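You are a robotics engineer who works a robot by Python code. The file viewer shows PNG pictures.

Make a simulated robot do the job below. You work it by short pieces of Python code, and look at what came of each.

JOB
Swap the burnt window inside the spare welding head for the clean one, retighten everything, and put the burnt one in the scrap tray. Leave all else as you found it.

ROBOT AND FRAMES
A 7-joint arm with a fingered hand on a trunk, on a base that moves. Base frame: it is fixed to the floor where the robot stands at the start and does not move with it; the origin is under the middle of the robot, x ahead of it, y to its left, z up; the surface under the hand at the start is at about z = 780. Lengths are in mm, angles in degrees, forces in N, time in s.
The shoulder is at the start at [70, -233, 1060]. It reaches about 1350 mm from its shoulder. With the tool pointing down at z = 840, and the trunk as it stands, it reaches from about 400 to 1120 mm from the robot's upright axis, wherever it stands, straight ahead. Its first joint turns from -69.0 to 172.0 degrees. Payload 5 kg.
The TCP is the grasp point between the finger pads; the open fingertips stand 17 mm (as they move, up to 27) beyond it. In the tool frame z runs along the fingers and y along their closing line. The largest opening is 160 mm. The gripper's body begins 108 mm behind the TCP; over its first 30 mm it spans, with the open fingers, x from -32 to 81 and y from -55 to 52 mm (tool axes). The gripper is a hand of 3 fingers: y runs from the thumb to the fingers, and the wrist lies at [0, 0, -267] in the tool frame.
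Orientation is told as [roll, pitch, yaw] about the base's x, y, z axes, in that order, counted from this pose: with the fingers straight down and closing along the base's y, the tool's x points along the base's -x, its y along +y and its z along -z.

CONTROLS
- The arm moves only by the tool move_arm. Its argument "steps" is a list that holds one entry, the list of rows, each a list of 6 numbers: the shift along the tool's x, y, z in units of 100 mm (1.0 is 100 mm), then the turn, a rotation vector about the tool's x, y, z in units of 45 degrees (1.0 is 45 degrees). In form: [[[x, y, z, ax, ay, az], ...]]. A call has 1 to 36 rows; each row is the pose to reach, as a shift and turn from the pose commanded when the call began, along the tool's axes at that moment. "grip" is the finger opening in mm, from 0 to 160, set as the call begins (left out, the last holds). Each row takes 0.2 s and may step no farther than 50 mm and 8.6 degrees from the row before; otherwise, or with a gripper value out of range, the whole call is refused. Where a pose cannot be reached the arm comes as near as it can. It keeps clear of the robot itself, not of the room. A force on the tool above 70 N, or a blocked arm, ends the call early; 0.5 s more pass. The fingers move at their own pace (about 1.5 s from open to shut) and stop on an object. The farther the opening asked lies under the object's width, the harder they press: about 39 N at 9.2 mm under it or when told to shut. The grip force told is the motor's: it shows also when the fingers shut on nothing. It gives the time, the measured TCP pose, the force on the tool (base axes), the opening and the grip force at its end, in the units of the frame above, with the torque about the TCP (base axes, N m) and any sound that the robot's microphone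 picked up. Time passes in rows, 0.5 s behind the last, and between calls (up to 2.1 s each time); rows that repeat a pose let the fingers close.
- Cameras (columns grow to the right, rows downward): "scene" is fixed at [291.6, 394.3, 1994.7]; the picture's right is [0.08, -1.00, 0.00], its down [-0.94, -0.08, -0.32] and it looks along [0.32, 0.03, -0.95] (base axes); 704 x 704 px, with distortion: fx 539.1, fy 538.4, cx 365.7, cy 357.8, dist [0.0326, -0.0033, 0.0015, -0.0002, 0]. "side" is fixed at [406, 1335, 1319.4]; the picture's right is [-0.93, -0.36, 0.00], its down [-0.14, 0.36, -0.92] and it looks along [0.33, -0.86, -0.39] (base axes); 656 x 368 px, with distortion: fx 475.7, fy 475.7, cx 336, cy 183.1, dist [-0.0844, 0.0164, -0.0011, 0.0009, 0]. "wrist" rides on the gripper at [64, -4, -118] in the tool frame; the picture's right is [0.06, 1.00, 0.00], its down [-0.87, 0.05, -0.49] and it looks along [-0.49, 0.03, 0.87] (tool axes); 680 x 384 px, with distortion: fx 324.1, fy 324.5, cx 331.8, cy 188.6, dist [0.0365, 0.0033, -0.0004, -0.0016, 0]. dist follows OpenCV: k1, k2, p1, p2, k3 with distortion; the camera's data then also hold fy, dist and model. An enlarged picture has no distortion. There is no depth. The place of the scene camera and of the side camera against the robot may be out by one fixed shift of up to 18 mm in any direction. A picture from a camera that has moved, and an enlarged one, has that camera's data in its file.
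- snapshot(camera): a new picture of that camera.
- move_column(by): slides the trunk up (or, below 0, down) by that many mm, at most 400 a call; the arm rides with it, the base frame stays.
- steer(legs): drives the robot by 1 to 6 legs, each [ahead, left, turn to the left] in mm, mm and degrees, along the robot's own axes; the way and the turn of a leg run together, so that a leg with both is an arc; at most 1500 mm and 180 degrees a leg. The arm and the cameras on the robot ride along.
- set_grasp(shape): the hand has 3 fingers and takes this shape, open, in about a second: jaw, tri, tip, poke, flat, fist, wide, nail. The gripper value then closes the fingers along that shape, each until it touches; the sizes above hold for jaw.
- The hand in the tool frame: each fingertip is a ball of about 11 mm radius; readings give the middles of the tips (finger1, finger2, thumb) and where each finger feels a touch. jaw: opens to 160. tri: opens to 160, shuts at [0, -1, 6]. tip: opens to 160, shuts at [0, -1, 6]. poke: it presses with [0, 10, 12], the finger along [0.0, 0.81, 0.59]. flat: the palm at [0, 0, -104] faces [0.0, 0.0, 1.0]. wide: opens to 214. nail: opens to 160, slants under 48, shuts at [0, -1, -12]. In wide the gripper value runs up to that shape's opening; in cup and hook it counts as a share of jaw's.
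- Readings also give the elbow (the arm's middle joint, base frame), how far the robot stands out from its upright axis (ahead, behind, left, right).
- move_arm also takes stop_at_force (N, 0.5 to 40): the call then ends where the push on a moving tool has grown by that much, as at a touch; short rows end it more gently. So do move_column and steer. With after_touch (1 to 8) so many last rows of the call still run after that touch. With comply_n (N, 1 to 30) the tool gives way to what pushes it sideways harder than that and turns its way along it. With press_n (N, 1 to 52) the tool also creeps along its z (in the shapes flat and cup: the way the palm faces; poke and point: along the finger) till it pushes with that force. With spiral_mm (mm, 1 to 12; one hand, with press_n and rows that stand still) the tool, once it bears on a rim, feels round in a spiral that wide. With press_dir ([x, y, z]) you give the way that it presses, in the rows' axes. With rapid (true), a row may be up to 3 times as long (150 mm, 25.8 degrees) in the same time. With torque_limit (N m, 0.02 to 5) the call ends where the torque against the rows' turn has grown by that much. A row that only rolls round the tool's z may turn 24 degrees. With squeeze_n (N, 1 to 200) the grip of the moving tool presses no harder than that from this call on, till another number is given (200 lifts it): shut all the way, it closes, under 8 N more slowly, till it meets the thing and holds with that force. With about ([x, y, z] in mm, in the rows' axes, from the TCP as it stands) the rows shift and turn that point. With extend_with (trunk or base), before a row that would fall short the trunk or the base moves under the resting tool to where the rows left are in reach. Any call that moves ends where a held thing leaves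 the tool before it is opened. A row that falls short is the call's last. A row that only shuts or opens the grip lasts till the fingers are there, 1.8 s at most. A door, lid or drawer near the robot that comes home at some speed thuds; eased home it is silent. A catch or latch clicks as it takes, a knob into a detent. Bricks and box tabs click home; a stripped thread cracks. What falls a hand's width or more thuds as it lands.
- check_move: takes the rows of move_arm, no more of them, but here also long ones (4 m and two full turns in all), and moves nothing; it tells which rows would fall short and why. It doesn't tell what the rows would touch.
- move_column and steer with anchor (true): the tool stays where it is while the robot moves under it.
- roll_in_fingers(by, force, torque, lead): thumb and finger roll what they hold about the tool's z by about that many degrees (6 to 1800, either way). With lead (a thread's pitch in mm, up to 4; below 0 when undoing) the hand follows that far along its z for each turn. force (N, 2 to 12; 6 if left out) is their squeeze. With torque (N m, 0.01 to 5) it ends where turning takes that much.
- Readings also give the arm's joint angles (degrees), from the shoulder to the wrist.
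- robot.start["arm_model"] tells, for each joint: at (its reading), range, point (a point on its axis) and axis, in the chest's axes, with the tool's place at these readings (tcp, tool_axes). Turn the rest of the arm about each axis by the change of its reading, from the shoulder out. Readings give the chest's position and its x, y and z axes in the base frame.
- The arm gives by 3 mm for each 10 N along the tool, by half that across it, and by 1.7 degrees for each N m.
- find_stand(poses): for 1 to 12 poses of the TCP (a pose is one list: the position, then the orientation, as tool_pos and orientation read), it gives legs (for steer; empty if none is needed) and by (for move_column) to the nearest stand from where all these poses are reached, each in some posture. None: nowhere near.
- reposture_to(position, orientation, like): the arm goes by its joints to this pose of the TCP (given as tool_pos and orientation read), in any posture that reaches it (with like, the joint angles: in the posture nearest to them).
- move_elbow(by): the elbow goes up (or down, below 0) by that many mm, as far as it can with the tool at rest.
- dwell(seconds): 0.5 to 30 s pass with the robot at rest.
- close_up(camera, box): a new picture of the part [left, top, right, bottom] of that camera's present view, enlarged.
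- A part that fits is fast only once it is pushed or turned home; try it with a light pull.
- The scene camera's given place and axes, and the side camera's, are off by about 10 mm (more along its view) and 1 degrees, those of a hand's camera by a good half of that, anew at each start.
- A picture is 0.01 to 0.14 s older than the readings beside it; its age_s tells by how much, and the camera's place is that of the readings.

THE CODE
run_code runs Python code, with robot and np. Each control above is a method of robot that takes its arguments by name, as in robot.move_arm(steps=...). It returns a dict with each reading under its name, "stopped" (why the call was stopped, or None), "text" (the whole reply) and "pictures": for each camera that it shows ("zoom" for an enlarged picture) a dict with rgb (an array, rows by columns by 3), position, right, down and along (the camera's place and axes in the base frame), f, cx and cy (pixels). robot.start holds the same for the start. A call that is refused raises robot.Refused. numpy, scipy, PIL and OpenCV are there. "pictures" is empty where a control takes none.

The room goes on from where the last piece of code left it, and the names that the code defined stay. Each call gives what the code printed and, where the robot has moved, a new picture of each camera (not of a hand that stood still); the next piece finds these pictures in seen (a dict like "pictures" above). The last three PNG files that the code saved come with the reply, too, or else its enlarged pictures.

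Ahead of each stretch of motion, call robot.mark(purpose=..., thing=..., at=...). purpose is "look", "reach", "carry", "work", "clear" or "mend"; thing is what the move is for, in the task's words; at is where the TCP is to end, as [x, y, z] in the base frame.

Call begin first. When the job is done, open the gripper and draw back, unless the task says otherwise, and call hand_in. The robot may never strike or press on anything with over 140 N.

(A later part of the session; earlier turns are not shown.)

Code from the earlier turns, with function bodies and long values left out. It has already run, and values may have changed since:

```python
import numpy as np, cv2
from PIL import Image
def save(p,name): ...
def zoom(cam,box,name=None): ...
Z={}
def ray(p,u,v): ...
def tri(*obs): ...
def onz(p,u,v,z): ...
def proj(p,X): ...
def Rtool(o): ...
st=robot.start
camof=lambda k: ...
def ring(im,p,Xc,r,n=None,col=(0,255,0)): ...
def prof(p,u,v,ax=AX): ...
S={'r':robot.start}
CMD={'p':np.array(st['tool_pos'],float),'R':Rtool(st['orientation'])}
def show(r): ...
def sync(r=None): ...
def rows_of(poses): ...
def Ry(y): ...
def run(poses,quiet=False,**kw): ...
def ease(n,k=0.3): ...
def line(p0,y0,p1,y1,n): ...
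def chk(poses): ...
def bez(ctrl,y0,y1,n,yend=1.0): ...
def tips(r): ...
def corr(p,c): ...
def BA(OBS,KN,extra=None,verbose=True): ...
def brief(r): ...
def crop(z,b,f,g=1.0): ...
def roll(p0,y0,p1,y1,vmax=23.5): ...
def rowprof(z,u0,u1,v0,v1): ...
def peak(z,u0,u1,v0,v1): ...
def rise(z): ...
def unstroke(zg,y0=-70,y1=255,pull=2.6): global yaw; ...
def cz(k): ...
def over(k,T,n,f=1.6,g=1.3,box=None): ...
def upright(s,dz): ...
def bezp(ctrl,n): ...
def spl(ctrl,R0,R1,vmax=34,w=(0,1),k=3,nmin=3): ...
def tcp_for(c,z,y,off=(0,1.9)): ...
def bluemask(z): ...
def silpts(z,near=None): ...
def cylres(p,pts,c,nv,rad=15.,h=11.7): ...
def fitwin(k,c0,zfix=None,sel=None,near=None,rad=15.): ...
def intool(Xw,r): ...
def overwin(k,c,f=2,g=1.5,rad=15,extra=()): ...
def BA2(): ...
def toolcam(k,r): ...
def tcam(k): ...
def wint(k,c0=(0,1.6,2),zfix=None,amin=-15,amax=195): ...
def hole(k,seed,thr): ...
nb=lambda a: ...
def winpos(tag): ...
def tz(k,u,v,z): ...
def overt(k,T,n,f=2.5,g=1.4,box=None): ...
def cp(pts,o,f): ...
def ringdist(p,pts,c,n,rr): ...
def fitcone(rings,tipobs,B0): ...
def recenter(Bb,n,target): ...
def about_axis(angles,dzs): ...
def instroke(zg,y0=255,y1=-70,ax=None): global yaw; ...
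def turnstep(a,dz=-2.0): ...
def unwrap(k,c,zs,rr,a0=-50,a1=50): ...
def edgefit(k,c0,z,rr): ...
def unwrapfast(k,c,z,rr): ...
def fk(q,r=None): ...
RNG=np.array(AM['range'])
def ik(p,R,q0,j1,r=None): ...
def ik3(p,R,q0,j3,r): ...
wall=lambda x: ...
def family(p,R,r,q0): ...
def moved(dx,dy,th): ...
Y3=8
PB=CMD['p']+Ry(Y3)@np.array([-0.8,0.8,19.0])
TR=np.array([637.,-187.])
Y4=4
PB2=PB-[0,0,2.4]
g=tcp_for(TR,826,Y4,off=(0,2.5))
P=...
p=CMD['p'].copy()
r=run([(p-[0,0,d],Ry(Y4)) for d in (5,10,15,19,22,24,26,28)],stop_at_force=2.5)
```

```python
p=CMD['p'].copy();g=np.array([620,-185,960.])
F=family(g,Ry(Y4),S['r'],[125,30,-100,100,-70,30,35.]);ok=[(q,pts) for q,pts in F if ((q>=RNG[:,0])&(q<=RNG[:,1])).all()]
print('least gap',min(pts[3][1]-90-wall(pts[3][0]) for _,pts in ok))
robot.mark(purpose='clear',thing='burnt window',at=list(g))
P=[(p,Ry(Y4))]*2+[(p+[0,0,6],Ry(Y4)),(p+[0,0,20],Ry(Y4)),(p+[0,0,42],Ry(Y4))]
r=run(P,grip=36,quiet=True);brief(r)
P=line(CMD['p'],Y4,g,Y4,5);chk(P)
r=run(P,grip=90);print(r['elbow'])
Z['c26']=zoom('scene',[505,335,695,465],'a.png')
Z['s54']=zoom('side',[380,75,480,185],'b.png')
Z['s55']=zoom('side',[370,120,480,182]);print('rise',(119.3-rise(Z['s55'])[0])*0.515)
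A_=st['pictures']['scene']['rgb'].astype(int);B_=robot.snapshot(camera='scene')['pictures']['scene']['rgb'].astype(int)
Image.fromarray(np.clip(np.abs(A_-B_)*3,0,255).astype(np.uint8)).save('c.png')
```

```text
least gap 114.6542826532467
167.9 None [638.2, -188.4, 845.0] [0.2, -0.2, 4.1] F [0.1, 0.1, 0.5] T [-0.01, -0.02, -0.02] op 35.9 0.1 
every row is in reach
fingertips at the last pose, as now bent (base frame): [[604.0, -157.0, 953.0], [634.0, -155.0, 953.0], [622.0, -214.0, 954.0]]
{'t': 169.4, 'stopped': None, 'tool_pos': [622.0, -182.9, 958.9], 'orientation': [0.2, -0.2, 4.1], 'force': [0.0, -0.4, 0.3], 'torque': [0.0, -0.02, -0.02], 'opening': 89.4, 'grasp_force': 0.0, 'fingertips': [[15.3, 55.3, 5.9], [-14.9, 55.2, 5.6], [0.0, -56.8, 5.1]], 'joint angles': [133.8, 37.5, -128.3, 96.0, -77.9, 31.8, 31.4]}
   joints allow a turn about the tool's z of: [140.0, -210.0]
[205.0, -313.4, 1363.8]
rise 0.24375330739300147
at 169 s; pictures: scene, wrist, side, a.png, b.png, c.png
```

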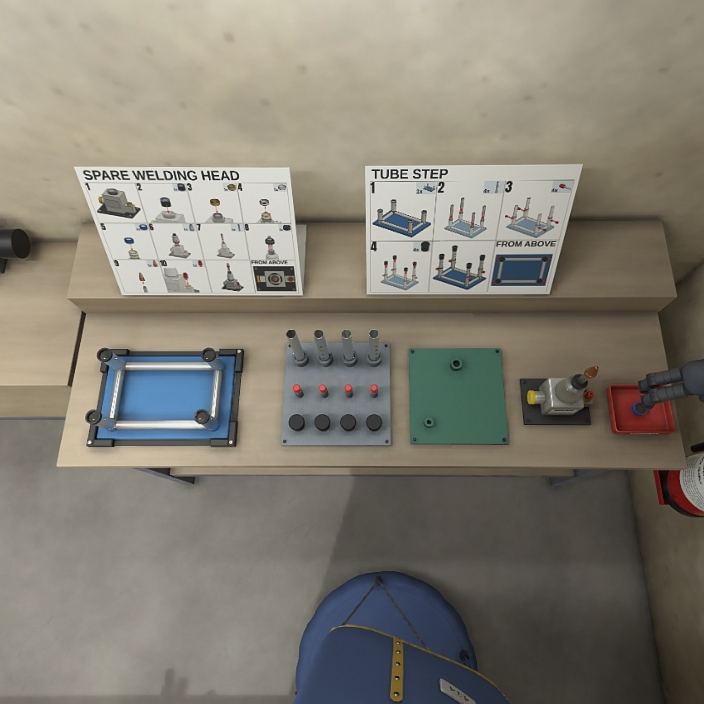

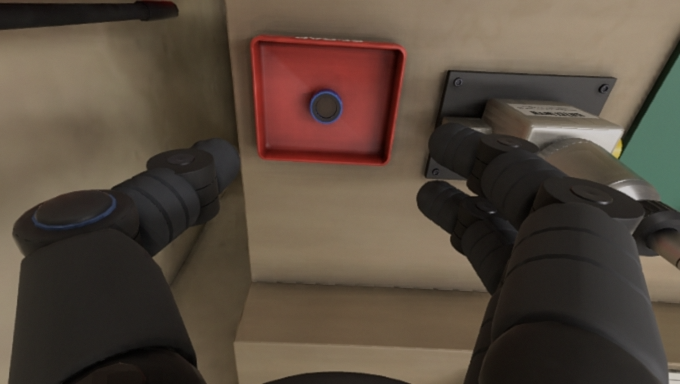

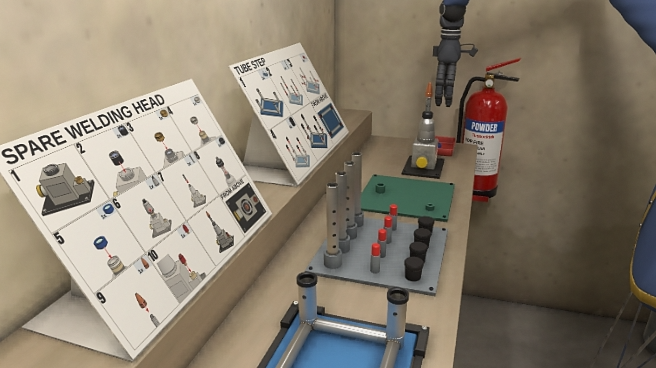

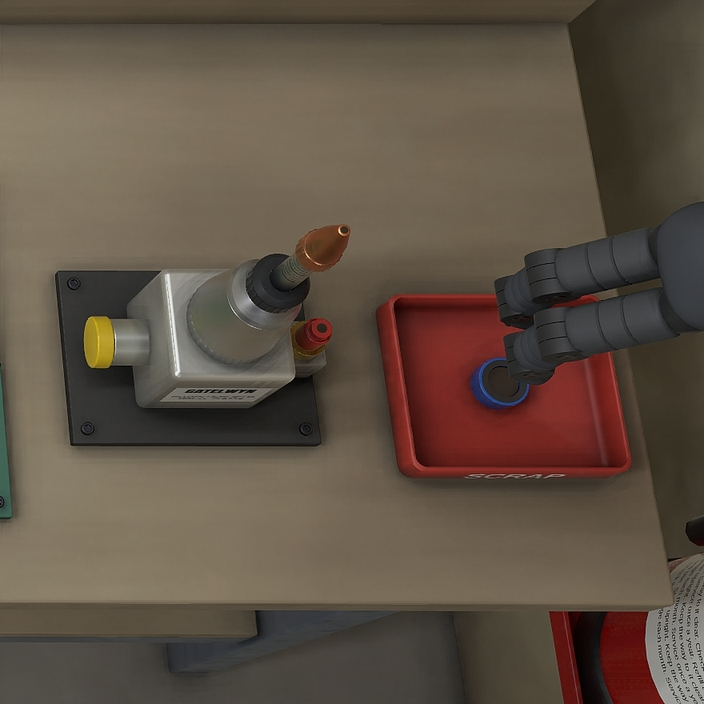

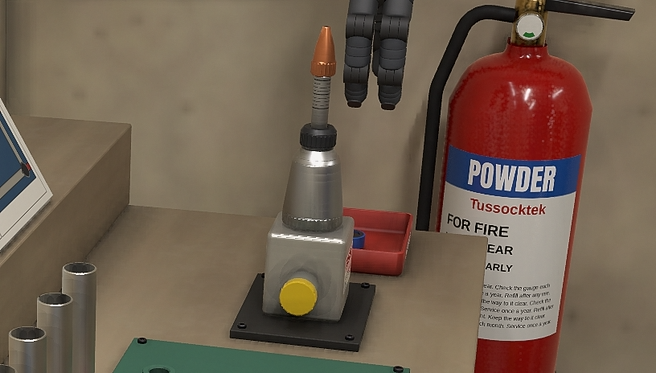

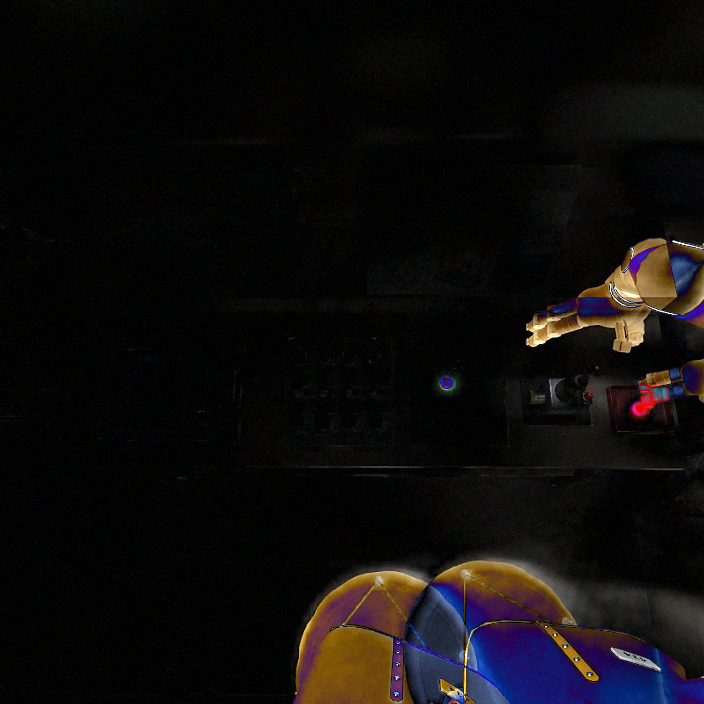

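```python
Z['s56']=zoom('side',[370,78,480,140])
def marks(k):
    g=Z[k]['rgb'][115:185,340:352].astype(float).mean((1,2));g=g-cv2.GaussianBlur(g.reshape(-1,1),(0,0),3).ravel();return g
a=marks('s1')
from scipy.ndimage import shift as nsh
for k in ('s51','s56'):
    b=marks(k);ss=np.arange(-2,2.01,.05);c=[(a*nsh(b,s_,order=3)).sum() for s_ in ss];print(k,'mm higher than at start:',round(ss[int(np.argmax(c))]*0.48,2))
Image.fromarray(np.vstack([crop(Z[k],[260,90,400,160],7,1.3) for k in ('s2','s55')])).save('a.png')
```

```text
s51 mm higher than at start: 0.0
s56 mm higher than at start: 0.0
at 169 s; pictures: a.png
```

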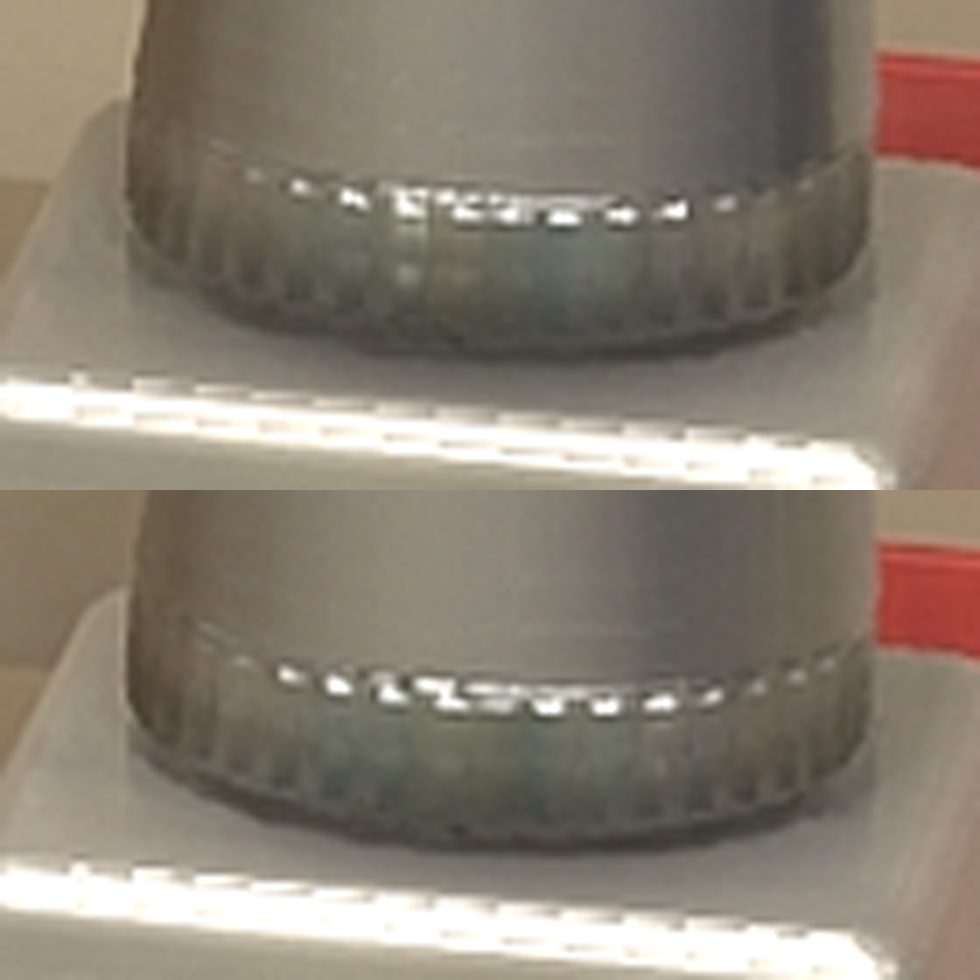

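Request:
hand_in()

```text
Handed in.
```

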